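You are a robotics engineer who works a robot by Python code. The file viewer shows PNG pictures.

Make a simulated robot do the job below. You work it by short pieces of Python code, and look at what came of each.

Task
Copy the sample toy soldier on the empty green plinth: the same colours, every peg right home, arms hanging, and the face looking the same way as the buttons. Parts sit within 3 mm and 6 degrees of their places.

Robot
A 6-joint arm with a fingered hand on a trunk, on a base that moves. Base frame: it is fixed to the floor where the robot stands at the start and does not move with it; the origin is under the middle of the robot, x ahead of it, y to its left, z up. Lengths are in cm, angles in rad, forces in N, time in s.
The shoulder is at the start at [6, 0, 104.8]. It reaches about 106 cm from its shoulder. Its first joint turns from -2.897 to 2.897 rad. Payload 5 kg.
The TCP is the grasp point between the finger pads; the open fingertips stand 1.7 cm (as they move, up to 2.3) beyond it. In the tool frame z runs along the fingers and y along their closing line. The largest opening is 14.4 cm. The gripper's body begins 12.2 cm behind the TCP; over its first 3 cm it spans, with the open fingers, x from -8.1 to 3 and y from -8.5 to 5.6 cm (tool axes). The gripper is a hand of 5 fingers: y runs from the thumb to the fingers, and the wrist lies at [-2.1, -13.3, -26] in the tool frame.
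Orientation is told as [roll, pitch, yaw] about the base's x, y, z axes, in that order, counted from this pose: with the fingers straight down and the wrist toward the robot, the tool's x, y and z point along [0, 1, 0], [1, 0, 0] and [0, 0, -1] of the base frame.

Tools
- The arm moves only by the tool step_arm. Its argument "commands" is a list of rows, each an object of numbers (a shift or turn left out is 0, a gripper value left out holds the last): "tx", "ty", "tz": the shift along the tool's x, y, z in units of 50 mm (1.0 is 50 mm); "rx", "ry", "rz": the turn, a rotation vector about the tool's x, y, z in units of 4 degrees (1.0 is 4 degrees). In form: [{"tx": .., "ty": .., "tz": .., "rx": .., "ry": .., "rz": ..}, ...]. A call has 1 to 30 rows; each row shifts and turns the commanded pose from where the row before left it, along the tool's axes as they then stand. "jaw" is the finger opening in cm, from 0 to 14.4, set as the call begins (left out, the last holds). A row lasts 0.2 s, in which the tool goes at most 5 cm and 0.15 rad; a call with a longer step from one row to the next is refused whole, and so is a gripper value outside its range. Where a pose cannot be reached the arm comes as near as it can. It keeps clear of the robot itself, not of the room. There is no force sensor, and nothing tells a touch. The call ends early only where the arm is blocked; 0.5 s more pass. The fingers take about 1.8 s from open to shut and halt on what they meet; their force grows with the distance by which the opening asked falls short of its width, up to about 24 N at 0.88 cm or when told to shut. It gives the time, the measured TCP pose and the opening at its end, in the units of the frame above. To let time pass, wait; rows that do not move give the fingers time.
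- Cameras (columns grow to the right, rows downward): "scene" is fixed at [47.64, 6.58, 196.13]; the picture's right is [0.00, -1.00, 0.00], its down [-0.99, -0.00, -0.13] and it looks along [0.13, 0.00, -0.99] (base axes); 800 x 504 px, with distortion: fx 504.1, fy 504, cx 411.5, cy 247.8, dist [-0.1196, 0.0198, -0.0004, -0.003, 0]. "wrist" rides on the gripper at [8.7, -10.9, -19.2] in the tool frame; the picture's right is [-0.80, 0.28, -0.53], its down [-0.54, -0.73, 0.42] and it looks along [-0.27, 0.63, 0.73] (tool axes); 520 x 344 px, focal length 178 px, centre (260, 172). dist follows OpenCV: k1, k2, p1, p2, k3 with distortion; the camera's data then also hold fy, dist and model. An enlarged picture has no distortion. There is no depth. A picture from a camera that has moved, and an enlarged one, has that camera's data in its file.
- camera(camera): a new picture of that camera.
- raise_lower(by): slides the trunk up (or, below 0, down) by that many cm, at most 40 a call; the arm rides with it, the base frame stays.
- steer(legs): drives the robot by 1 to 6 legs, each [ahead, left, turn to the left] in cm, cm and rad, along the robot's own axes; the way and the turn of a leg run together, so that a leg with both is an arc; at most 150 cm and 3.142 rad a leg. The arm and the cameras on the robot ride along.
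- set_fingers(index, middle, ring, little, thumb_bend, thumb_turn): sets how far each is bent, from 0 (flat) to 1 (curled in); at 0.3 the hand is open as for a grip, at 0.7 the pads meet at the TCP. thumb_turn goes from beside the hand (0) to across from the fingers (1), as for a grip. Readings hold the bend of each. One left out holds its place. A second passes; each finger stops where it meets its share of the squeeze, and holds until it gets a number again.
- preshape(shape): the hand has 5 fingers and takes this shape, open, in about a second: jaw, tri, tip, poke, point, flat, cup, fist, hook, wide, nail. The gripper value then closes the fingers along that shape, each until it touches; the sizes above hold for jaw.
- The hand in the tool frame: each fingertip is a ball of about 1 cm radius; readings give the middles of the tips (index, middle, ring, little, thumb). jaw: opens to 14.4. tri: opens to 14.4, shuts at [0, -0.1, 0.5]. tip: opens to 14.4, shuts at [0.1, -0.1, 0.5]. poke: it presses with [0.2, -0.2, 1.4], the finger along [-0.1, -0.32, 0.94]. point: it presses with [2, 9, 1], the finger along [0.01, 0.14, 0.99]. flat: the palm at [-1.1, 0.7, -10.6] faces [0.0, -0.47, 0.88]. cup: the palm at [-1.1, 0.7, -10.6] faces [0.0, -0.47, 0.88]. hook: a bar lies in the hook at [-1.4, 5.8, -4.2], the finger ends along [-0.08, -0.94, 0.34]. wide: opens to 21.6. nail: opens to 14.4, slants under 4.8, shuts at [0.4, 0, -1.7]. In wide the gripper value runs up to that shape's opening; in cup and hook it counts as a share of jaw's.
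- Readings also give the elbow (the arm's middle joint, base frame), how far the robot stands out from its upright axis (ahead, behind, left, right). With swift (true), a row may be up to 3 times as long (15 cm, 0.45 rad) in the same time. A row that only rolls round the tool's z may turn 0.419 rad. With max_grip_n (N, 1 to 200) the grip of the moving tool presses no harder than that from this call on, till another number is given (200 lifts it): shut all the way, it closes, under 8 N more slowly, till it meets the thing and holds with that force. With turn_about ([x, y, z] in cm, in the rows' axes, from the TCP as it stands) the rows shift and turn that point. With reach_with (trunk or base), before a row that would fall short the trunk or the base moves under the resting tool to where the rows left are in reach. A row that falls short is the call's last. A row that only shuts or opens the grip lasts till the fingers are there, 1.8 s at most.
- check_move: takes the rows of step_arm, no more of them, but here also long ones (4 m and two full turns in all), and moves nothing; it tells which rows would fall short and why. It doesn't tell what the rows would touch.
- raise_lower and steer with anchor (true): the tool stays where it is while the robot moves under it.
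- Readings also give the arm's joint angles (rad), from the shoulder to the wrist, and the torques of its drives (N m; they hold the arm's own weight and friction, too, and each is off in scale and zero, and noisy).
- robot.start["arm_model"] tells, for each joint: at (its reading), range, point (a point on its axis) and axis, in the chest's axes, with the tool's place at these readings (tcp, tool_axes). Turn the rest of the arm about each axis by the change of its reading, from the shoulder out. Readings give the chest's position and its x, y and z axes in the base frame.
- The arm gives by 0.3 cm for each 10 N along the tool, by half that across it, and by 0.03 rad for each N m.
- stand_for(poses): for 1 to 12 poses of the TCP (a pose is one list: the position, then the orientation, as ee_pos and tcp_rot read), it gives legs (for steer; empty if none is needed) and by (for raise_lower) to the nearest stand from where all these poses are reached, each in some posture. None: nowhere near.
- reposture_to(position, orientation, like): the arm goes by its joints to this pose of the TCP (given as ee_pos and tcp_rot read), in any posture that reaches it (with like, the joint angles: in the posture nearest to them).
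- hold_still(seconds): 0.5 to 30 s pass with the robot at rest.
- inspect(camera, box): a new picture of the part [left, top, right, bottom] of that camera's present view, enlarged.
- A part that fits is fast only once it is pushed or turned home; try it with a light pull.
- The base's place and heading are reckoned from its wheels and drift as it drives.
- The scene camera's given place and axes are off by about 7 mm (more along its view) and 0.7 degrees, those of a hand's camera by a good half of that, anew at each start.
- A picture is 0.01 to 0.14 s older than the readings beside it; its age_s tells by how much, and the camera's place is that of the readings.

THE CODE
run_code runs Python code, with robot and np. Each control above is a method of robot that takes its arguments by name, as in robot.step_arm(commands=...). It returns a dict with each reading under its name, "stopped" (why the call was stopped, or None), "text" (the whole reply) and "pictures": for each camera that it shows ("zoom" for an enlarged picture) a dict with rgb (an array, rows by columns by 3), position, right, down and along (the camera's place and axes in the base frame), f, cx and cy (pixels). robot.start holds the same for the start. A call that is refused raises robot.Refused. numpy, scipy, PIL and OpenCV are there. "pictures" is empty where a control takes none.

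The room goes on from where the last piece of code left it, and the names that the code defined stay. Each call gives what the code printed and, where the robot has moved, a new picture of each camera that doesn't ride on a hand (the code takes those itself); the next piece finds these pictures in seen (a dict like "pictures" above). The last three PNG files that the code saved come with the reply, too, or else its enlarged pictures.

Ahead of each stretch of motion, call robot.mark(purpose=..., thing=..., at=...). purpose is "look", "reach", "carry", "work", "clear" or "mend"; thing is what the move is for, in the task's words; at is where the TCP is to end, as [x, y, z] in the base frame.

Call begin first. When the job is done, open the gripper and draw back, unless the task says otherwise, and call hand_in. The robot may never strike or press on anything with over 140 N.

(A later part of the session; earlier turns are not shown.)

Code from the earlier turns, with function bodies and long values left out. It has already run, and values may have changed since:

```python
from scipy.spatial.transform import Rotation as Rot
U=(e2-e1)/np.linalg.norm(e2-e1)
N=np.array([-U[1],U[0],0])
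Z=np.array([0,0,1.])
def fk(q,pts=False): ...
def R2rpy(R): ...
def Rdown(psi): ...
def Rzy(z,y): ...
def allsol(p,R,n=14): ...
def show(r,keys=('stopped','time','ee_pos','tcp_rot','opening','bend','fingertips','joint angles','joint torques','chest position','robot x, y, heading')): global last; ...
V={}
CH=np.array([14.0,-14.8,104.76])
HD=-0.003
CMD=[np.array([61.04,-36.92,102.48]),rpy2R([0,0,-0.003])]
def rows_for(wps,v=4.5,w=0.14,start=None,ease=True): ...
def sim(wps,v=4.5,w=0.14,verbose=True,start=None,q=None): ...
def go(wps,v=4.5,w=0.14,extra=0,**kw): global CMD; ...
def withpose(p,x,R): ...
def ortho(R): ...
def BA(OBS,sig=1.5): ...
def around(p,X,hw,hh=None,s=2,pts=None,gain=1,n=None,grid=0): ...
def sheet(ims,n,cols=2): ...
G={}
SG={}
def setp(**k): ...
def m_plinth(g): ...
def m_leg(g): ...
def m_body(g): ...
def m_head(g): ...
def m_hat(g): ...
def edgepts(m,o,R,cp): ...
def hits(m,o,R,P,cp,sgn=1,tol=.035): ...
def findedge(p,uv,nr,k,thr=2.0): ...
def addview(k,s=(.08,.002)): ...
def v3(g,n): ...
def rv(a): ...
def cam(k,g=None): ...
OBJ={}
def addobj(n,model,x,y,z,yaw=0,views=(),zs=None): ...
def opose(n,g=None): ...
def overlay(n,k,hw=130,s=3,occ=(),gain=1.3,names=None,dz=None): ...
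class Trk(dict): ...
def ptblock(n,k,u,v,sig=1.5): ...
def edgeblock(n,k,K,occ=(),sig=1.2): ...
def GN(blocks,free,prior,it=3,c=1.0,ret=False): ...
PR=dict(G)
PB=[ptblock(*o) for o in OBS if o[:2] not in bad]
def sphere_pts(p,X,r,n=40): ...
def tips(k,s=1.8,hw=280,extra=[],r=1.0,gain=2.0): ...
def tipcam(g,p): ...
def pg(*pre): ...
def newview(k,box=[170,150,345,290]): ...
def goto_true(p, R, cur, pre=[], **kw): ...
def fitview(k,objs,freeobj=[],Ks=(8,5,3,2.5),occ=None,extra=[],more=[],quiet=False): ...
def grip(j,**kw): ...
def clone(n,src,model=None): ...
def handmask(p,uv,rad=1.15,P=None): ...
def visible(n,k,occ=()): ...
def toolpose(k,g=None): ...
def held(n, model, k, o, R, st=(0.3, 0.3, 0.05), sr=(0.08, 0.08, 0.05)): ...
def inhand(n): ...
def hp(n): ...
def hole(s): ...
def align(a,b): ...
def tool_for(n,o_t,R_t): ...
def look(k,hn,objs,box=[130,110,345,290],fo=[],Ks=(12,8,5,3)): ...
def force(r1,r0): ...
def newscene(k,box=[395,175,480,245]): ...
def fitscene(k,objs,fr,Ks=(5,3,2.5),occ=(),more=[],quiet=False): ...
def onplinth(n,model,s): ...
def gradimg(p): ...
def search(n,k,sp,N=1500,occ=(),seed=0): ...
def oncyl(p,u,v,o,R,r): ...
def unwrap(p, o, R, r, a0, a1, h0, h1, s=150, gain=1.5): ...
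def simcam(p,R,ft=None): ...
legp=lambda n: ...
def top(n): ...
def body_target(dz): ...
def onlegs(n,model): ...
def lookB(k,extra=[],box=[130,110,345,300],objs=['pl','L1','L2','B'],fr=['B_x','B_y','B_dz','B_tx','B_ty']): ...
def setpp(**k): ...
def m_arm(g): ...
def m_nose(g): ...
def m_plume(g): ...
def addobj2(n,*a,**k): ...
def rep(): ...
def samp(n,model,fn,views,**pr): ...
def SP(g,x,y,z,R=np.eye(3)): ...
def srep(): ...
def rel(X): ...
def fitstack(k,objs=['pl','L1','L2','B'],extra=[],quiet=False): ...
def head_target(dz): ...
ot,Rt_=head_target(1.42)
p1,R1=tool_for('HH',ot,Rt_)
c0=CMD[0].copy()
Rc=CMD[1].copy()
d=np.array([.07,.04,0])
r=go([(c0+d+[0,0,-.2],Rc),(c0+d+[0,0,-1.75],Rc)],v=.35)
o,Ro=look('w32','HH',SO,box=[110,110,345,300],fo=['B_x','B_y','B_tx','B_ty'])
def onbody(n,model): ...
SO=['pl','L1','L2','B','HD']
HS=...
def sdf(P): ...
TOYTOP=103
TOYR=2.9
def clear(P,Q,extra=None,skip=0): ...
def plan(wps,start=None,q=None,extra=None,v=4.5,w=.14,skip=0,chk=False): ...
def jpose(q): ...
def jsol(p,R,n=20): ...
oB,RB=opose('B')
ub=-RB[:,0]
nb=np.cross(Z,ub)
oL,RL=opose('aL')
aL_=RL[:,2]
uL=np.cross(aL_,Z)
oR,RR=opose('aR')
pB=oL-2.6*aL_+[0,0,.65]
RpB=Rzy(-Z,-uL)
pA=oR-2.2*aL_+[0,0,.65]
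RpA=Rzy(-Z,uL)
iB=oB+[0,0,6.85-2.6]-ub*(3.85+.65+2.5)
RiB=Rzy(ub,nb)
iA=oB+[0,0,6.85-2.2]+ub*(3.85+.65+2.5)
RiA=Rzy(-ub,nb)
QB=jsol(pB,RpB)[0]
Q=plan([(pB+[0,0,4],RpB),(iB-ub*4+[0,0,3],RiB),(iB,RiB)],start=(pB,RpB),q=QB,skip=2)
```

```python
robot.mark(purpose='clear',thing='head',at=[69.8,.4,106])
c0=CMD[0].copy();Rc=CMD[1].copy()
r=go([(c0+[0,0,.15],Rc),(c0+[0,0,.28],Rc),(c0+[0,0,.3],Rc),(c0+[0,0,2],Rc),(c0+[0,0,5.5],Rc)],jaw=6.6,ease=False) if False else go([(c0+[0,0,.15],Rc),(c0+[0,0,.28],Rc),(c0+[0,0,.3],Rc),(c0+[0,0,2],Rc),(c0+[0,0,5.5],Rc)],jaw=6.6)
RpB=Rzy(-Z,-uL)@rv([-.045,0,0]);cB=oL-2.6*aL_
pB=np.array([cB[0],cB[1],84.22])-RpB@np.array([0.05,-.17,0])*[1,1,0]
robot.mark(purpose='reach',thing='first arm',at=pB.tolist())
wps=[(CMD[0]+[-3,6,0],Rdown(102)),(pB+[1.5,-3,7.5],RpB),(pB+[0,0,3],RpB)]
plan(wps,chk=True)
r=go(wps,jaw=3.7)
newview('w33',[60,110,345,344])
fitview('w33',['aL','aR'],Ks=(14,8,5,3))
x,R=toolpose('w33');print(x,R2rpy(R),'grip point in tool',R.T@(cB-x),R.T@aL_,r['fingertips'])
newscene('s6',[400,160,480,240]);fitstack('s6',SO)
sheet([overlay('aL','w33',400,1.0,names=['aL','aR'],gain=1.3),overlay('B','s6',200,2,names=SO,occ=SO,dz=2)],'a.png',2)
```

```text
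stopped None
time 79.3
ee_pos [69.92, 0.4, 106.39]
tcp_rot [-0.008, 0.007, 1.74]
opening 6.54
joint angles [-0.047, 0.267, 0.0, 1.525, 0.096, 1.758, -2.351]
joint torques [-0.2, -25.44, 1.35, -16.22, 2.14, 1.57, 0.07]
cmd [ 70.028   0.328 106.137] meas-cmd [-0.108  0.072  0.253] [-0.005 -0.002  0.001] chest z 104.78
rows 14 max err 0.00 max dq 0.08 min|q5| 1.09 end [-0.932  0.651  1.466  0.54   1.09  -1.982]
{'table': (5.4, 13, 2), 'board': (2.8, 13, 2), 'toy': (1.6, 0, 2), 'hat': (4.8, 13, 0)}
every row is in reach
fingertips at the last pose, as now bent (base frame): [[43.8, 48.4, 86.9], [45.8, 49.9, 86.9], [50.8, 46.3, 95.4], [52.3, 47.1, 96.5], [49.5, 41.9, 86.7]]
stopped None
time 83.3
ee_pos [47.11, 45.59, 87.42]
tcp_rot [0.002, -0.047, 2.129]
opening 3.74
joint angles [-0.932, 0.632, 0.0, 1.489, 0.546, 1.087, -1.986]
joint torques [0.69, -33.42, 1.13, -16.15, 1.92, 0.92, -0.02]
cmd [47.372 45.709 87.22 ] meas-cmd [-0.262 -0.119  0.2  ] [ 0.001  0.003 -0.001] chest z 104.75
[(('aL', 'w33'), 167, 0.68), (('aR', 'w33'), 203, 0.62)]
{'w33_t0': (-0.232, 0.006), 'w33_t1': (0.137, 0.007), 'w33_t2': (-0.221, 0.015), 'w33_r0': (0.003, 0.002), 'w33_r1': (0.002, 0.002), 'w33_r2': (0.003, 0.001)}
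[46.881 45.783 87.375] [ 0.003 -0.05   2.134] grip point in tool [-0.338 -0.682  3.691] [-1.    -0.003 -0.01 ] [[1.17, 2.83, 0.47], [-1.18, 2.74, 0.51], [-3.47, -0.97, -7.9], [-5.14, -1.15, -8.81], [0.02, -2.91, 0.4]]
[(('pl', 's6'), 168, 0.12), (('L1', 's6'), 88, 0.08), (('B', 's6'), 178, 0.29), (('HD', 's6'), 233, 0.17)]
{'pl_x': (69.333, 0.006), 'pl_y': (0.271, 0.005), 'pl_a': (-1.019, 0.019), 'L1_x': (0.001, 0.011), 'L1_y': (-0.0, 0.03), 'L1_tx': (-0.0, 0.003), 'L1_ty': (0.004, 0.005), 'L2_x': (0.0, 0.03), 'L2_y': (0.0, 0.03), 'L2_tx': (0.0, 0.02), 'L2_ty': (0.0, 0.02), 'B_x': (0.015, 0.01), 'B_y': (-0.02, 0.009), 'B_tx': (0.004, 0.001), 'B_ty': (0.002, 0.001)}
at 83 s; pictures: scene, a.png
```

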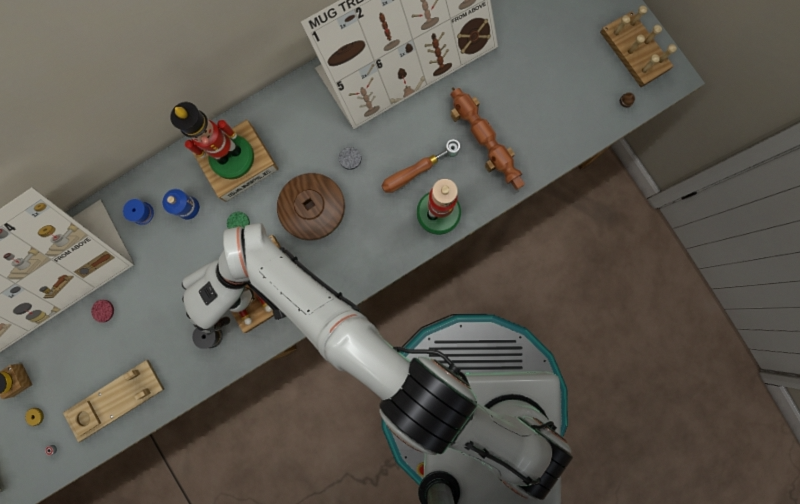

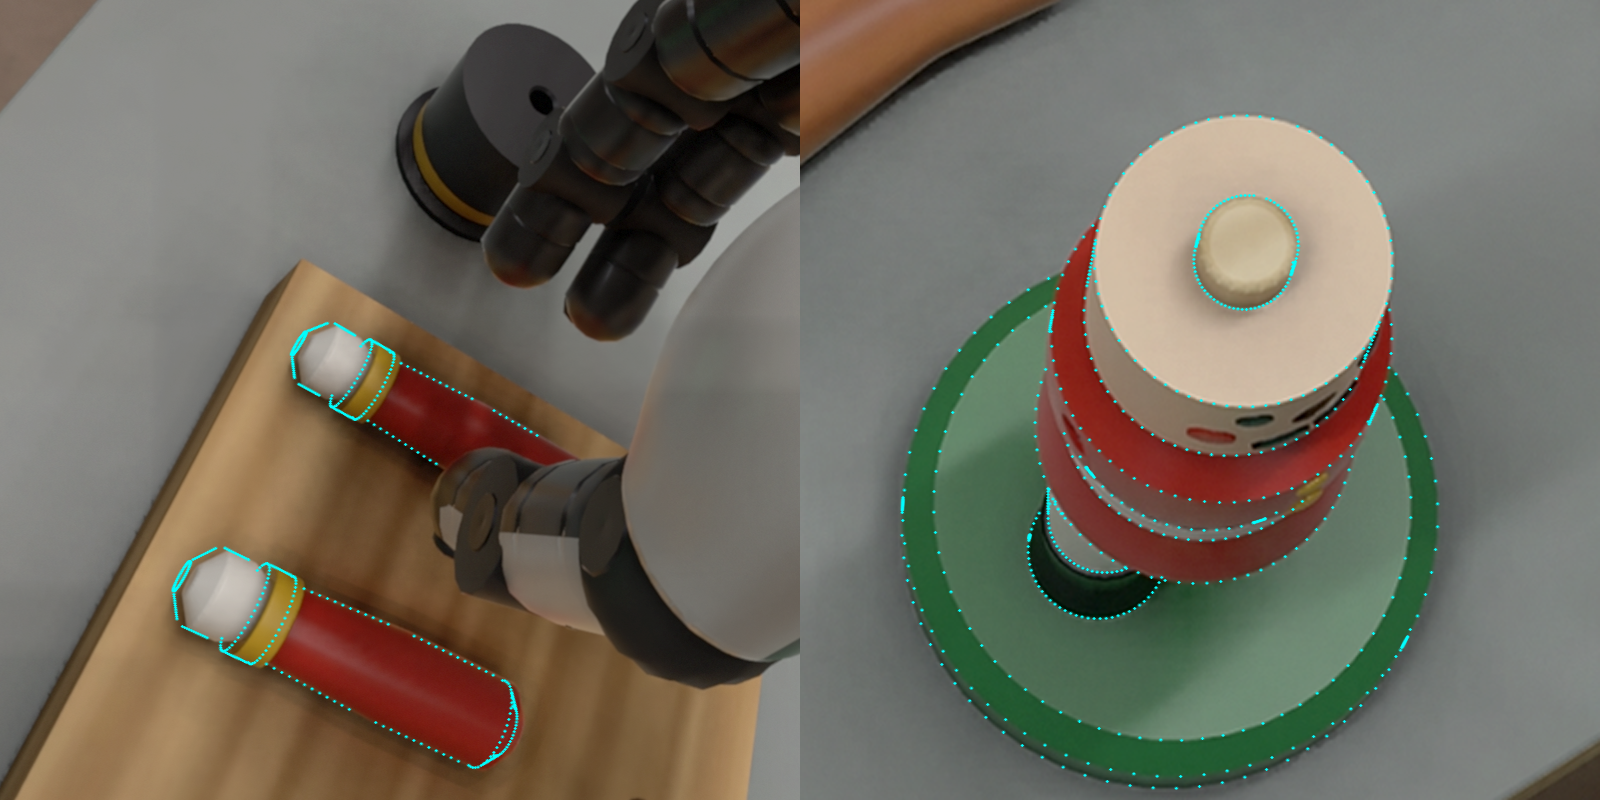

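```python
for i in range(3):G[f'w33_r{i}']=0.;G[f'w33_t{i}']=0.
search('aR','w33',{'w33_t0':.6,'w33_t1':.6,'w33_t2':.4},N=1500)
for i in range(3):PR[f'w33_t{i}']=0.
fitview('w33',['aL','aR','hat'],Ks=(5,3,2.5))
Gsave=dict(G)
def snapshot(n,src,**ov):
    o,R=opose(src);addobj2(n,OBJ[src]['m'],o[0],o[1],'zt',np.arctan2(R[1,0],R[0,0]))
    for a,v in ov.items():G[n+'_'+a]=PR[n+'_'+a]=v
snapshot('pl0','pl',x=69.4,y=.247,a=-1.052)
pairs=[('pl0',k) for k in('s','w1','w2')]+[(n,k) for n in('legR','legL','body','blue','head','hat','bhat','aR','aL','nose','plume') for k in OBJ[n]['views']]
pairs+=[('legR','w5'),('legL','w5'),('legL','w13'),('aR','w13'),('aL','w13'),('body','w18'),('head','w28'),('aR','w33'),('aL','w33'),('hat','w33')]
pairs2=[(n,k) for k in('s4','w20','w21','w22','w24','w30','w31') for n in('pl',)]+[('B',k) for k in('s4','w30','w31')]
vs=sorted({k for n,k in pairs+pairs2 if k[0]=='w'})
frg=[f'{k}_{a}{i}' for k in vs+['s','he'] for a in'tr' for i in range(3)]+[k for k in G if k.startswith('X')]+['zt','zb','pl0_x','pl0_y','pl0_a','pl_x','pl_y','B_x','B_y','B_dz']+[n+a for n in('legR','legL','body','blue','head','hat','bhat','aR','aL','nose','plume') for a in('_x','_y')]+['aR_dz','aL_dz','aR_a','aL_a']
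frg+=[k for k in G if k.startswith(('p_','l_','b_','h_','t_','a_'))]
OBJ['HB']['k']='w20'
for K in(3,2.5):
    EB=[edgeblock(n,k,K) for n,k in pairs]
    for n,k in pairs2:
        if k in('w20','w21','w22'):OBJ['HB']['k']=k;occ=['HB','L1','L2']
        elif k in('w30','w31'):OBJ['HH']['k']=k;occ=['HH','B','L1','L2']
        else:occ=['B','L1','L2']
        EB.append(edgeblock(n,k,K,occ))
    sd=GN(PB+[b for b in EB if b],frg,PR,it=3,c=.7)
print([(b.name,round(float(np.median(np.abs(b(G)))*b.sig),2)) for b in EB if b])
print({k:(round(float(G[k]),3),round(float(G[k]-Gsave.get(k,0)),3),round(float(sd[k]),3)) for k in frg if k[0] not in 'Xw'})
for k in vs:print(k,v3(G,k+'_t'),v3(G,k+'_r'))
```

```text
search 2.546532648573663 [-0.374  0.046 -0.271]
[(('aL', 'w33'), 206, 0.23), (('aR', 'w33'), 303, 0.41), (('hat', 'w33'), 135, 0.24)]
{'w33_t0': (-0.388, 0.004), 'w33_t1': (0.029, 0.004), 'w33_t2': (-0.185, 0.009), 'w33_r0': (0.002, 0.001), 'w33_r1': (-0.002, 0.001), 'w33_r2': (0.0, 0.0)}
[(('pl0', 's'), 0.16), (('pl0', 'w1'), 0.25), (('pl0', 'w2'), 0.19), (('legR', 's'), 0.2), (('legR', 'w3'), 0.2), (('legR', 'w4'), 0.23), (('legL', 's'), 0.21), (('legL', 'w3'), 0.21), (('legL', 'w4'), 0.21), (('body', 's'), 0.18), (('body', 'w1'), 0.26), (('blue', 's'), 0.22), (('blue', 'w3'), 0.3), (('blue', 'w4'), 0.21), (('head', 's'), 0.12), (('head', 'w1'), 0.25), (('hat', 's'), 0.14), (('hat', 'w4'), 0.2), (('bhat', 's'), 0.16), (('bhat', 'w3'), 0.31), (('bhat', 'w4'), 0.31), (('aR', 's'), 0.32), (('aR', 'w3'), 0.22), (('aR', 'w4'), 0.26), (('aL', 's'), 0.3), (('aL', 'w3'), 0.22), (('aL', 'w4'), 0.28), (('nose', 's'), 0.42), (('nose', 'w3'), 0.36), (('nose', 'w4'), 0.47), (('plume', 's'), 0.22), (('plume', 'w3'), 0.29), (('legR', 'w5'), 0.34), (('legL', 'w5'), 0.24), (('legL', 'w13'),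 0.22), (('aR', 'w13'), 0.38), (('aL', 'w13'), 0.32), (('body', 'w18'), 0.33), (('head', 'w28'), 0.19), (('aR', 'w33'), 0.29), (('aL', 'w33'), 0.18), (('hat', 'w33'), 0.23), (('pl', 's4'), 0.17), (('pl', 'w20'), 0.13), (('pl', 'w21'), 0.16), (('pl', 'w22'), 0.16), (('pl', 'w24'), 0.14), (('pl', 'w30'), 0.17), (('pl', 'w31'), 0.16), (('B', 's4'), 0.29), (('B', 'w30'), 0.37), (('B', 'w31'), 0.38)]
{'s_t0': (-1.43, 0.184, 0.051), 's_t1': (0.238, -0.06, 0.052), 's_t2': (0.599, 0.047, 0.092), 's_r0': (-0.0, 0.001, 0.0), 's_r1': (-0.001, 0.0, 0.0), 's_r2': (-0.005, 0.0, 0.001), 'he_t0': (0.131, -0.029, 0.034), 'he_t1': (0.119, -0.041, 0.031), 'he_t2': (0.105, 0.098, 0.061), 'he_r0': (-0.01, 0.001, 0.001), 'he_r1': (0.002, 0.0, 0.001), 'he_r2': (0.003, -0.0, 0.001), 'zt': (80.116, -0.068, 0.076), 'zb': (82.711, -0.079, 0.075), 'pl0_x': (69.588, 69.588, 0.029), 'pl0_y': (0.277, 0.277, 0.028), 'pl0_a': (-1.052, -1.052, 0.002), 'pl_x': (69.503, 0.17, 0.029), 'pl_y': (0.305, 0.034, 0.028), 'B_x': (0.002, -0.013, 0.008), 'B_y': (-0.006, 0.014, 0.007), 'B_dz': (0.063, -0.027, 0.023), 'legR_x': (57.046, 0.171, 0.039), 'legR_y': (44.504, 0.078, 0.036), 'legL_x': (53.862, 0.165, 0.042), 'legL_y': (49.587, 0.083, 0.039), 'body_x': (102.995, 0.225, 0.047), 'body_y': (-20.663, 0.021, 0.047), 'blue_x': (71.15, 0.185, 0.049), 'blue_y': (60.474, 0.109, 0.046), 'head_x': (87.299, 0.21, 0.041), 'head_y': (-23.438, 0.017, 0.04), 'hat_x': (40.713, 0.146, 0.046), 'hat_y': (53.383, 0.083, 0.043), 'bhat_x': (69.859, 0.178, 0.056), 'bhat_y': (71.9, 0.124, 0.054), 'aR_x': (52.701, 0.162, 0.038), 'aR_y': (42.332, 0.067, 0.035), 'aL_x': (49.778, 0.155, 0.041), 'aL_y': (46.99, 0.072, 0.038), 'nose_x': (55.151, 0.174, 0.035), 'nose_y': (36.24, 0.07, 0.033), 'plume_x': (60.235, 0.177, 0.037), 'plume_y': (39.432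, 0.075, 0.034), 'aR_dz': (0.873, -0.004, 0.008), 'aL_dz': (0.873, -0.007, 0.008), 'aR_a': (0.559, -0.0, 0.001), 'aL_a': (0.559, -0.0, 0.001), 'p_R': (5.178, -0.001, 0.004), 'p_r': (4.594, 0.003, 0.004), 'p_h': (2.202, 0.013, 0.012), 'p_hc': (1.485, 0.019, 0.013), 'p_d': (1.7, 0.001, 0.004), 'p_rh': (0.71, 0.0, 0.003), 'l_r0': (1.334, -0.001, 0.002), 'l_h0': (0.501, 0.001, 0.4), 'l_rb': (1.17, 0.0, 0.2), 'l_hb': (3.204, 0.003, 0.01), 'l_rw': (1.065, 0.002, 0.003), 'l_rt': (1.197, 0.002, 0.002), 'l_h': (6.943, 0.011, 0.009), 'l_rp': (0.589, 0.0, 0.001), 'l_hp': (1.162, -0.002, 0.006), 'b_r0': (2.9, 0.006, 0.004), 'b_rw': (2.543, 0.013, 0.004), 'b_hw0': (2.137, 0.001, 0.012), 'b_hw1': (3.04, 0.01, 0.012), 'b_rs': (2.884, 0.003, 0.003), 'b_hc': (5.069, -0.033, 0.04), 'b_hs': (7.139, 0.001, 0.01), 'b_rn': (1.793, 0.003, 0.003), 'b_h': (7.972, -0.0, 0.01), 'b_rp': (0.787, 0.003, 0.002), 'b_hp': (1.149, 0.002, 0.008), 'h_r': (2.397, 0.003, 0.004), 'h_h': (4.343, -0.004, 0.018), 'h_hc': (0.624, 0.004, 0.023), 'h_rp': (0.795, -0.001, 0.003), 'h_hp': (1.157, -0.0, 0.014), 't_rb': (2.794, 0.003, 0.004), 't_hb': (0.235, 0.001, 0.029), 't_r0': (2.413, 0.002, 0.007), 't_rt': (2.694, 0.004, 0.003), 't_h': (4.162, 0.002, 0.008), 't_rh': (0.513, 0.001, 0.002), 'a_r0': (0.885, 0.01, 0.003), 'a_ht': (0.417, 0.018, 0.005), 'a_rt': (0.494, -0.009, 0.005), 'a_r1': (0.876, 0.003, 0.005), 'a_h1': (2.714, 0.045, 0.129), 'a_r2': (0.742, 0.007, 0.005), 'a_h2': (5.259, -0.004, 0.005), 'a_rc': (0.877, 0.007, 0.002), 'a_h3': (5.866, -0.001, 0.006), 'a_r4': (0.779, 0.004, 0.005), 'a_h4': (6.172, 0.003, 0.3), 'a_r5': (0.782, 0.002, 0.004), 'a_h5': (6.866, -0.006, 0.008), 'a_r6': (0.296, 0.003, 0.004), 'a_h6': (7.263, -0.004, 0.007)}
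w1 [ 0.083 -0.     0.049] [ 0.001  0.001 -0.002]
w13 [-0.032  0.008  0.012] [-0.001 -0.002 -0.   ]
w18 [-0.101 -0.028 -0.132] [0.001 0.003 0.   ]
w2 [0.112 0.038 0.053] [0.001 0.001 0.   ]
w20 [-0.003  0.066  0.057] [0.001 0.    0.   ]
w21 [-0.04   0.082  0.006] [0.001 0.    0.   ]
w22 [ 0.085 -0.072  0.088] [-0.001 -0.001 -0.   ]
w24 [-0.046 -0.048 -0.01 ] [-0.     0.001 -0.   ]
w28 [-0.03   0.017  0.037] [-0. -0.  0.]
w3 [ 0.12  -0.026  0.004] [-0.    -0.    -0.001]
w30 [-0.044 -0.176  0.034] [-0.    -0.001 -0.   ]
w31 [0.072 0.062 0.062] [ 0. -0. -0.]
w33 [-0.159  0.005 -0.179] [ 0.002 -0.003  0.   ]
w4 [ 0.004  0.005 -0.051] [-0.001  0.    -0.   ]
w5 [-0.025  0.08  -0.024] [ 0.    -0.    -0.001]
at 83 s; pictures: none, as the robot has not moved
```

```python
oL,RL=opose('aL');aL_=RL[:,2];uL=np.cross(aL_,Z);RpB=Rzy(-Z,-uL)@rv([-.045,0,0]);cB=oL-2.6*aL_
pB=np.array([cB[0],cB[1],84.2])-RpB@np.array([0.05,-.1,.55])*[1,1,0]
x,R=toolpose('w33');print(x,pB)
r=goto_true(pB,RpB,(x,R),pre=[(pB+[0,0,1.6],RpB)],v=.9)
newview('w34',[60,110,345,344]);
for i in range(3):G[f'w34_t{i}']=G[f'w33_t{i}']
search('aR','w34',{'w34_t0':.4,'w34_t1':.4,'w34_t2':.3},N=900)
for i in range(3):PR[f'w34_t{i}']=0.
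fitview('w34',['aL','aR','hat'],Ks=(5,3,2.5))
x,R=toolpose('w34');print(x,R2rpy(R),'grip point in tool',R.T@(cB-x),R.T@aL_,r['fingertips'],force(V['w34']['read'],V['w33']['read']))
sheet([overlay('aL','w34',400,1.3,names=['aL','aR'],gain=1.3)],'a.png',1)
```

```text
[46.953 45.652 87.417] [47.577 45.701 84.2  ]
stopped None
time 84.6
ee_pos [47.75, 45.54, 84.55]
tcp_rot [0.002, -0.043, 2.128]
opening 3.77
joint angles [-0.925, 0.688, 0.0, 1.475, 0.572, 1.058, -2.016]
joint torques [-1.01, -28.52, 1.43, -12.54, 1.19, 0.32, -0.15]
cmd [47.996 45.758 84.003] meas-cmd [-0.246 -0.218  0.547] [-0.001  0.002 -0.001] chest z 104.77
search 2.583928879170924 [-0.115  0.058  0.016]
[(('aL', 'w34'), 235, 0.27), (('aR', 'w34'), 301, 0.38), (('hat', 'w34'), 140, 0.32)]
{'w34_t0': (-0.084, 0.002), 'w34_t1': (0.081, 0.005), 'w34_t2': (-0.014, 0.008), 'w34_r0': (0.003, 0.001), 'w34_r1': (-0.0, 0.001), 'w34_r2': (0.0, 0.0)}
[47.757 45.768 84.51 ] [-0.    -0.043  2.13 ] grip point in tool [ 0.239 -0.076  0.94 ] [-1.     0.    -0.006] [[1.17, 2.83, 0.47], [-1.18, 2.74, 0.51], [-3.47, -0.97, -7.9], [-5.14, -1.15, -8.81], [0.08, -3.07, 0.35]] [ 2.11  -0.795  7.762]
at 85 s; pictures: scene, a.png
```

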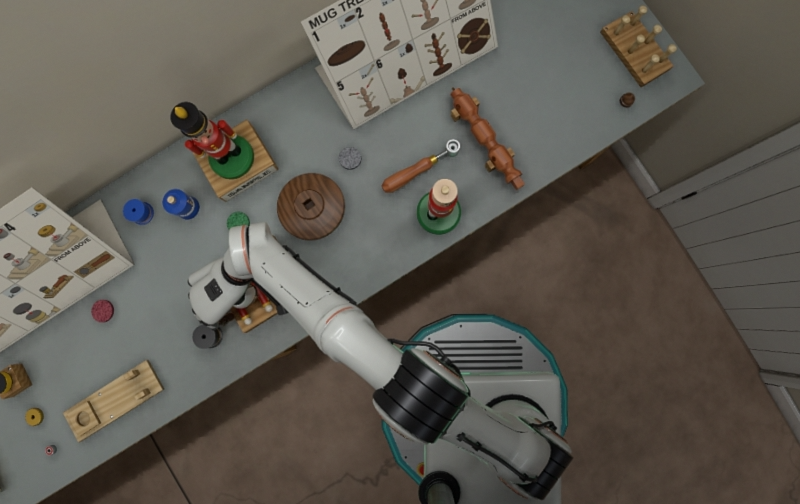

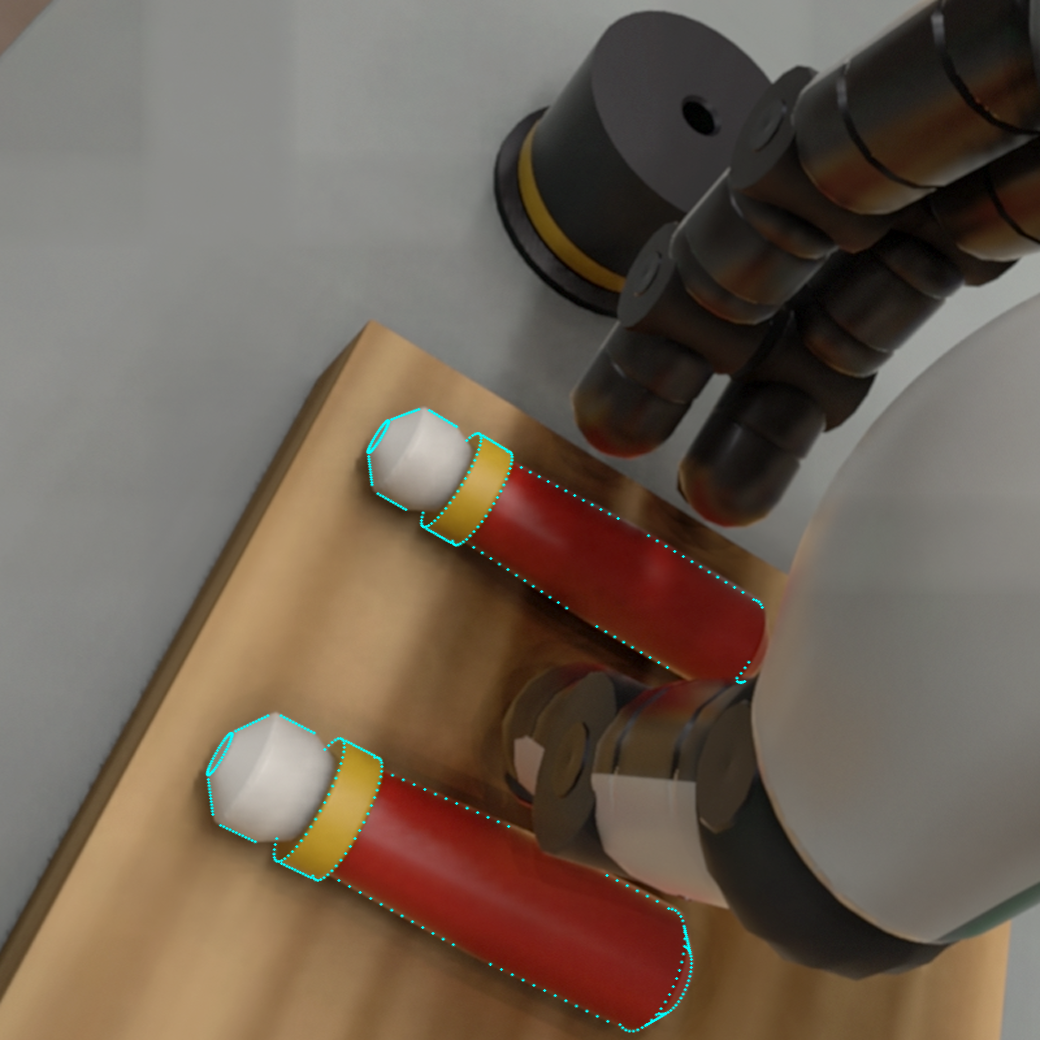

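```python
c0=CMD[0].copy();Rc=CMD[1].copy();Rn=Rc@rv([.05,0,0])
r=go([(c0+R@np.array([.25,0.0,0])+[0,0,.17],Rn)],v=.3,w=.03,jaw=2.9);print(r['fingertips'],force(r,V['w33']['read']))
r=grip(0,max_grip_n=8);print(force(r,V['w33']['read']))
newview('w35',[60,110,345,344]);
search('aR','w35',{'w35_t0':.4,'w35_t1':.4,'w35_t2':.3},N=900)
for i in range(3):PR[f'w35_t{i}']=0.
fitview('w35',['aR','hat'],Ks=(5,3,2.5))
x,R=toolpose('w35');held('HA',m_arm,'w35',R.T@(oL-x),R.T@RL,st=(.2,.2,.1),sr=(1e-4,.05,.05))
print(inhand('HA'));fitview('w35',['aR','hat','HA'],hp('HA'),Ks=(8,5,3,2.5));print(x,R2rpy(R),inhand('HA'),opose('HA'))
sheet([overlay('HA','w35',400,1.3,names=['HA','aR'],gain=1.3)],'a.png',1)
```

```text
stopped None
time 85.5
ee_pos [47.61, 45.53, 84.38]
tcp_rot [0.005, 0.011, 2.134]
opening 2.87
joint angles [-0.946, 0.688, 0.0, 1.457, 0.499, 1.054, -1.946]
joint torques [0.21, -34.99, 1.44, -15.2, 1.92, 0.75, -0.01]
cmd [47.784 45.625 84.173] meas-cmd [-0.174 -0.095  0.207] [-0.006  0.003  0.005] chest z 104.74
[[1.23, 2.16, 0.52], [-1.06, 2.03, 0.46], [-3.54, -0.97, -8.24], [-5.1, -1.22, -9.09], [0.18, -1.57, 0.28]] [ 1.63   2.779 -2.732]
stopped None
time 86.3
ee_pos [47.57, 45.37, 84.45]
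tcp_rot [0.002, 0.006, 2.134]
opening 0.97
bend [0.65, 0.66, 0.95, 0.96, 0.67, 1.0]
fingertips [[1.28, 1.71, 0.62], [-1.17, 1.67, 0.58], [-3.45, -0.99, -7.93], [-5.07, -1.23, -8.82], [-0.03, -1.82, 0.45]]
joint torques [0.21, -32.48, 1.23, -14.15, 1.17, 0.63, -0.01]
[1.335 2.319 1.156]
search 2.560010555641608 [-0.032 -0.096 -0.066]
[(('aR', 'w35'), 302, 0.38), (('hat', 'w35'), 144, 0.28)]
{'w35_t0': (-0.014, 0.002), 'w35_t1': (-0.06, 0.005), 'w35_t2': (-0.104, 0.01), 'w35_r0': (0.002, 0.001), 'w35_r1': (0.0, 0.001), 'w35_r2': (0.0, 0.0)}
(array([-2.581, -0.107,  0.856]), array([[-0.008, -0.006, -1.   ],
       [ 0.005,  1.   , -0.006],
       [ 1.   , -0.006, -0.008]]))
[(('aR', 'w35'), 302, 0.38), (('hat', 'w35'), 144, 0.28), (('HA', 'w35'), 210, 0.19)]
{'w35_t0': (-0.014, 0.002), 'w35_t1': (-0.06, 0.005), 'w35_t2': (-0.104, 0.01), 'w35_r0': (0.002, 0.001), 'w35_r1': (0.0, 0.001), 'w35_r2': (0.0, 0.0), 'HA_t0': (-2.571, 0.01), 'HA_t1': (-0.211, 0.04), 'HA_t2': (0.818, 0.064), 'HA_r0': (-0.0, 0.0), 'HA_r1': (-0.005, 0.007), 'HA_r2': (0.028, 0.005)}
[47.539 45.703 84.445] [0.002 0.005 2.136] (array([-2.571, -0.211,  0.818]), array([[-0.013, -0.034, -0.999],
       [ 0.005,  0.999, -0.034],
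       [ 1.   , -0.006, -0.013]])) (array([49.825, 46.897, 83.623]), array([[ 0.01 , -0.507,  0.862],
       [ 0.006,  0.862,  0.507],
       [-1.   ,  0.   ,  0.011]]))
at 86 s; pictures: scene, a.png
```

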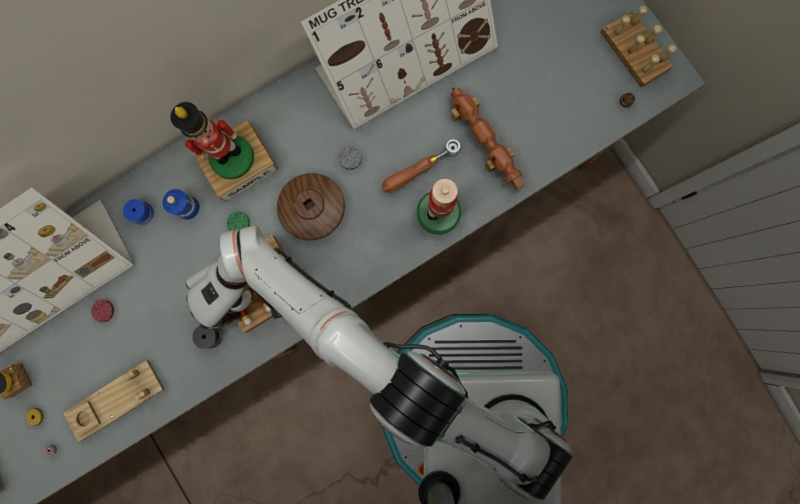

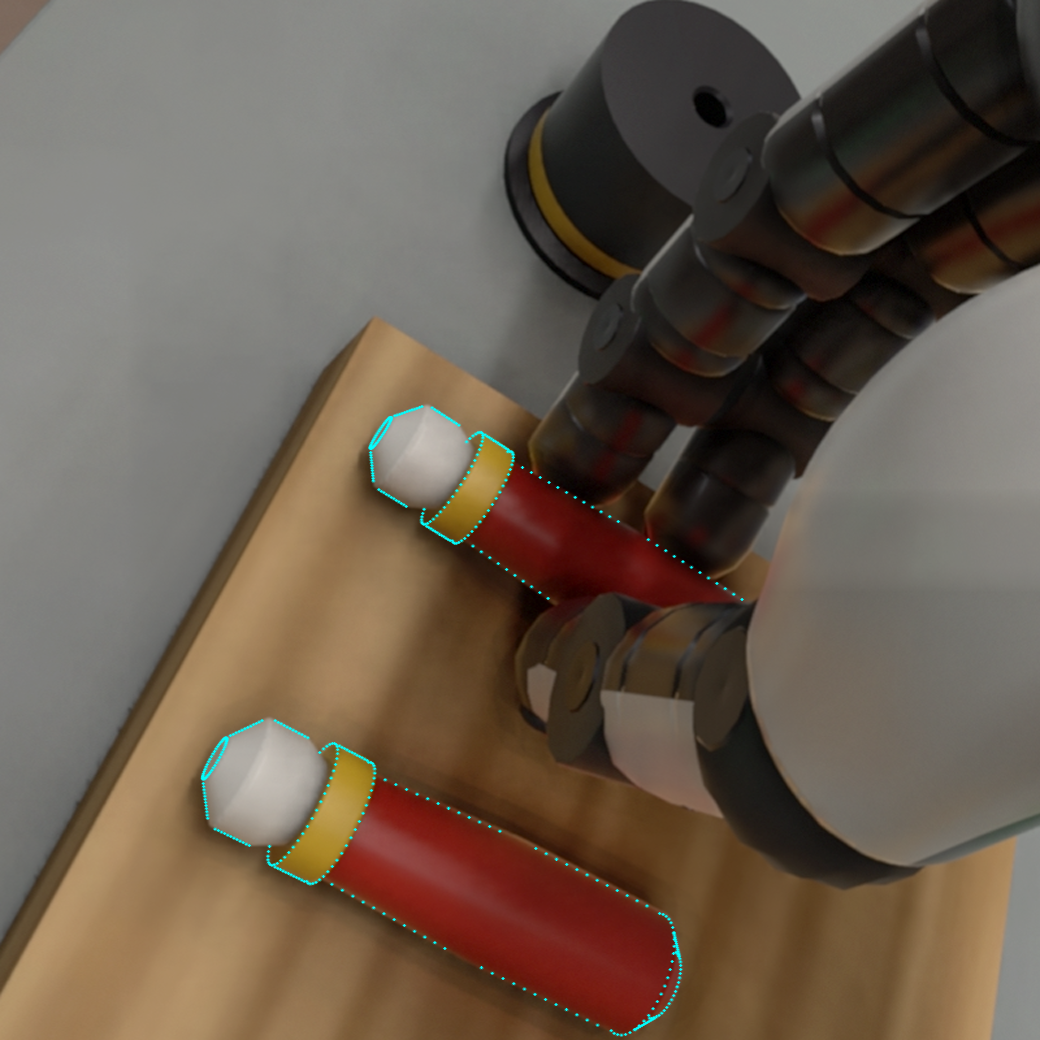

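```python
robot.mark(purpose='carry',thing='first arm',at=(iB+ub*2.5).tolist())
c0=CMD[0].copy();Rc=CMD[1].copy()
r=go([(c0+[0,0,1.6],Rc),(c0+[0,0,3.6],Rc)],v=.9);print(r['fingertips'])
newview('w36',[60,110,345,344]);OBJ['HA']['k']='w36'
search('aR','w36',{'w36_t0':.4,'w36_t1':.4,'w36_t2':.3},N=900)
for i in range(3):PR[f'w36_t{i}']=0.
for a in hp('HA'):PR[a]=G[a]
fitview('w36',['aR','hat','HA'],hp('HA'),Ks=(8,5,3,2.5));print(inhand('HA'))
hp_=oL-.7*aL_;hp_[2]=G['zb']
sheet([overlay('HA','w36',400,1.3,names=['HA','aR'],gain=1.3)],'a.png',1)
```

```text
stopped None
time 88.0
ee_pos [47.47, 45.59, 87.91]
tcp_rot [0.002, 0.006, 2.134]
opening 1.32
joint angles [-0.948, 0.642, 0.0, 1.438, 0.452, 1.108, -1.908]
joint torques [0.32, -33.92, 1.9, -16.12, 1.8, 0.75, -0.03]
cmd [47.784 45.625 87.773] meas-cmd [-0.314 -0.035  0.137] [0.    0.003 0.005] chest z 104.75
[[1.32, 1.58, 0.62], [-1.28, 1.71, 0.56], [-3.55, -0.67, -9.15], [-5.2, -0.87, -9.94], [-0.01, -1.72, 0.43]]
search 2.5753971449118724 [-0.14  -0.132  0.035]
[(('aR', 'w36'), 304, 0.29), (('hat', 'w36'), 144, 0.21), (('HA', 'w36'), 213, 0.25)]
{'w36_t0': (-0.127, 0.005), 'w36_t1': (-0.097, 0.004), 'w36_t2': (0.006, 0.012), 'w36_r0': (0.001, 0.001), 'w36_r1': (-0.001, 0.001), 'w36_r2': (0.001, 0.0), 'HA_t0': (-2.628, 0.01), 'HA_t1': (-0.091, 0.036), 'HA_t2': (0.848, 0.061), 'HA_r0': (0.0, 0.0), 'HA_r1': (0.006, 0.007), 'HA_r2': (0.001, 0.004)}
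(array([-2.628, -0.091,  0.848]), array([[-0.002, -0.006, -1.   ],
       [ 0.005,  1.   , -0.006],
       [ 1.   , -0.005, -0.002]]))
at 88 s; pictures: scene, a.png
```

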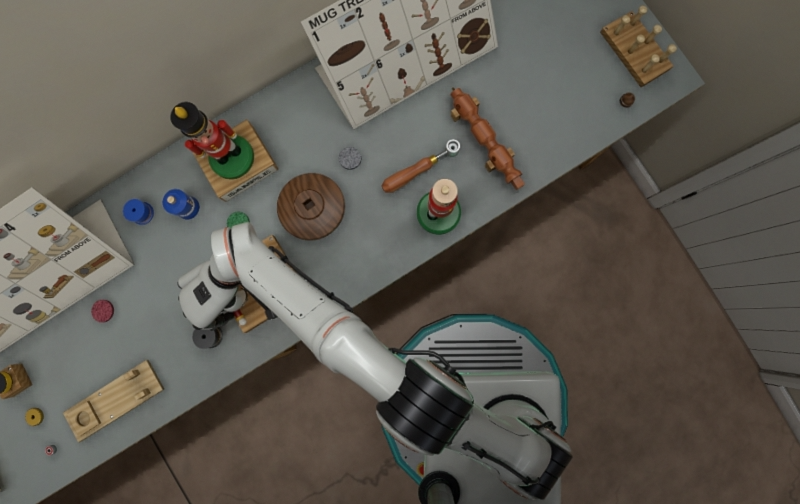

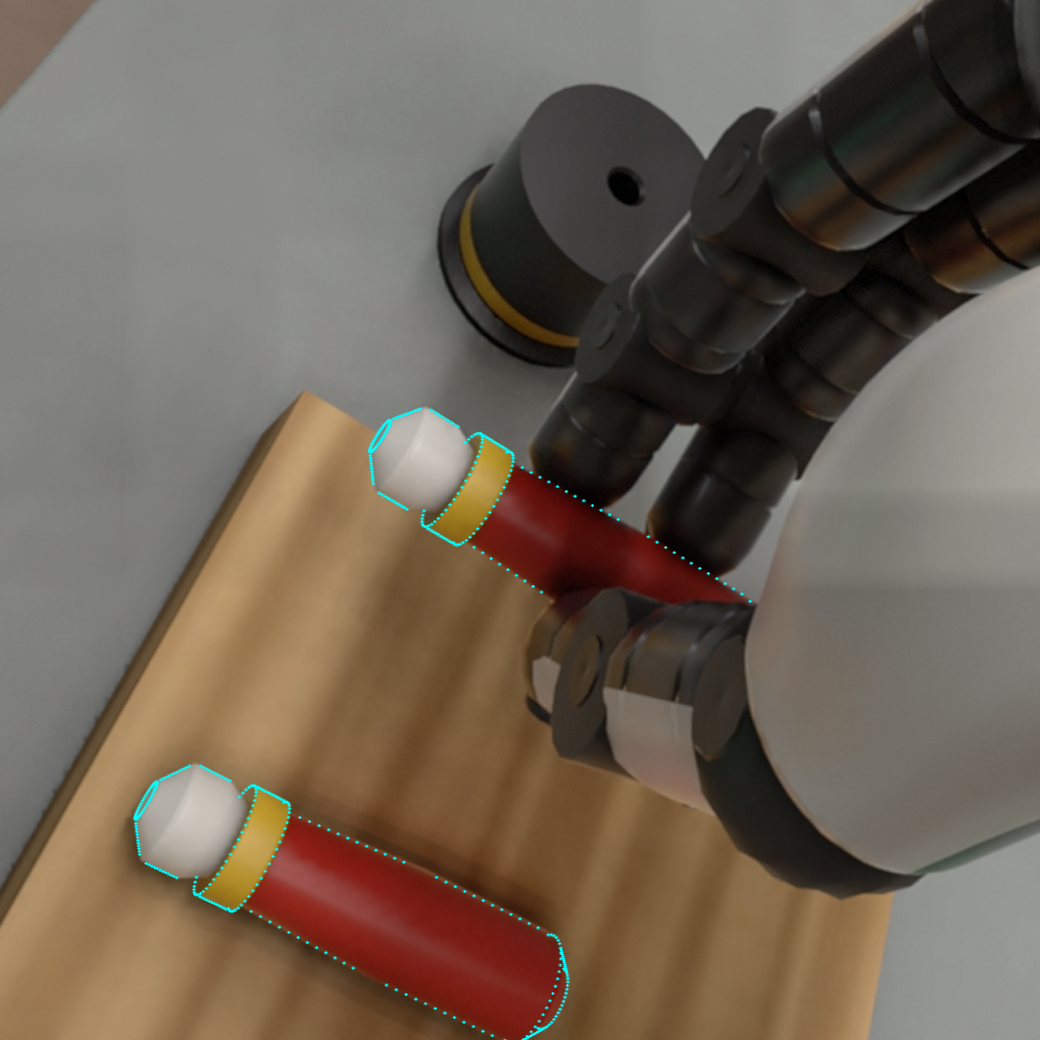

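```python
def arm_target(side,s):
    o,R=opose('B');out=R[:,0]*side
    return o+R[:,2]*6.85+out*(3.85+s),np.stack([-out,np.cross(R[:,2],-out),R[:,2]],1)
p1,R1=tool_for('HA',*arm_target(1,2.6));print(p1,R2rpy(R1));out=opose('B')[1][:,0]
ex=np.array([[-2.6,0,.85,.9],[4.3,0,.85,.9],[-1.9,0,2.9,.4]])
wps=[(CMD[0]+[0,0,1.5],CMD[1]),(p1+out*4+[0,0,2.5],R1),(p1,R1)]
plan(wps,extra=ex,chk=True)
r=go(wps);print(r['fingertips'])
newview('w37',[90,90,400,344]);OBJ['HA']['k']='w37';newscene('s7',[385,160,480,240])
sheet([overlay('B','w37',500,1.0,names=['HA']+SO,occ=['HA']+SO,gain=1.3,dz=2)],'a.png',1)
sheet([overlay('HA','s7',200,3,names=['HA']+SO,occ=['HA']+SO,dz=0)],'b.png',1)
```

```text
[65.535  6.409 93.577] [-1.565  0.006  0.581]
rows 18 max err 0.00 max dq 0.38 min|q5| 0.51 end [-1.059  0.562  2.202 -2.295  1.812  0.629]
{'table': (3.0, 17, 19), 'board': (3.2, 0, 23), 'plume': (5.7, 4, 23), 'toy': (1.1, 17, 23)}
every row is in reach
fingertips at the last pose, as now bent (base frame): [[67.1, 6.7, 92.4], [67.2, 6.8, 95.0], [59.8, 13.6, 97.2], [59.3, 14.2, 98.9], [64.2, 5.1, 93.7]]
stopped None
time 92.1
ee_pos [65.56, 6.4, 93.69]
tcp_rot [-1.566, 0.006, 0.583]
opening 1.19
joint angles [-1.058, 0.552, 0.0, 2.21, -2.297, 1.812, 0.628]
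joint torques [-0.86, -25.17, 1.71, -8.04, -1.44, 1.8, 0.2]
cmd [65.535  6.409 93.577] meas-cmd [ 0.025 -0.009  0.113] [-0.001 -0.     0.002] chest z 104.69
[[1.32, 1.58, 0.62], [-1.32, 1.6, 0.63], [-3.59, -0.65, -9.33], [-5.2, -0.87, -9.94], [-0.01, -1.72, 0.43]]
at 92 s; pictures: scene, a.png, b.png
```

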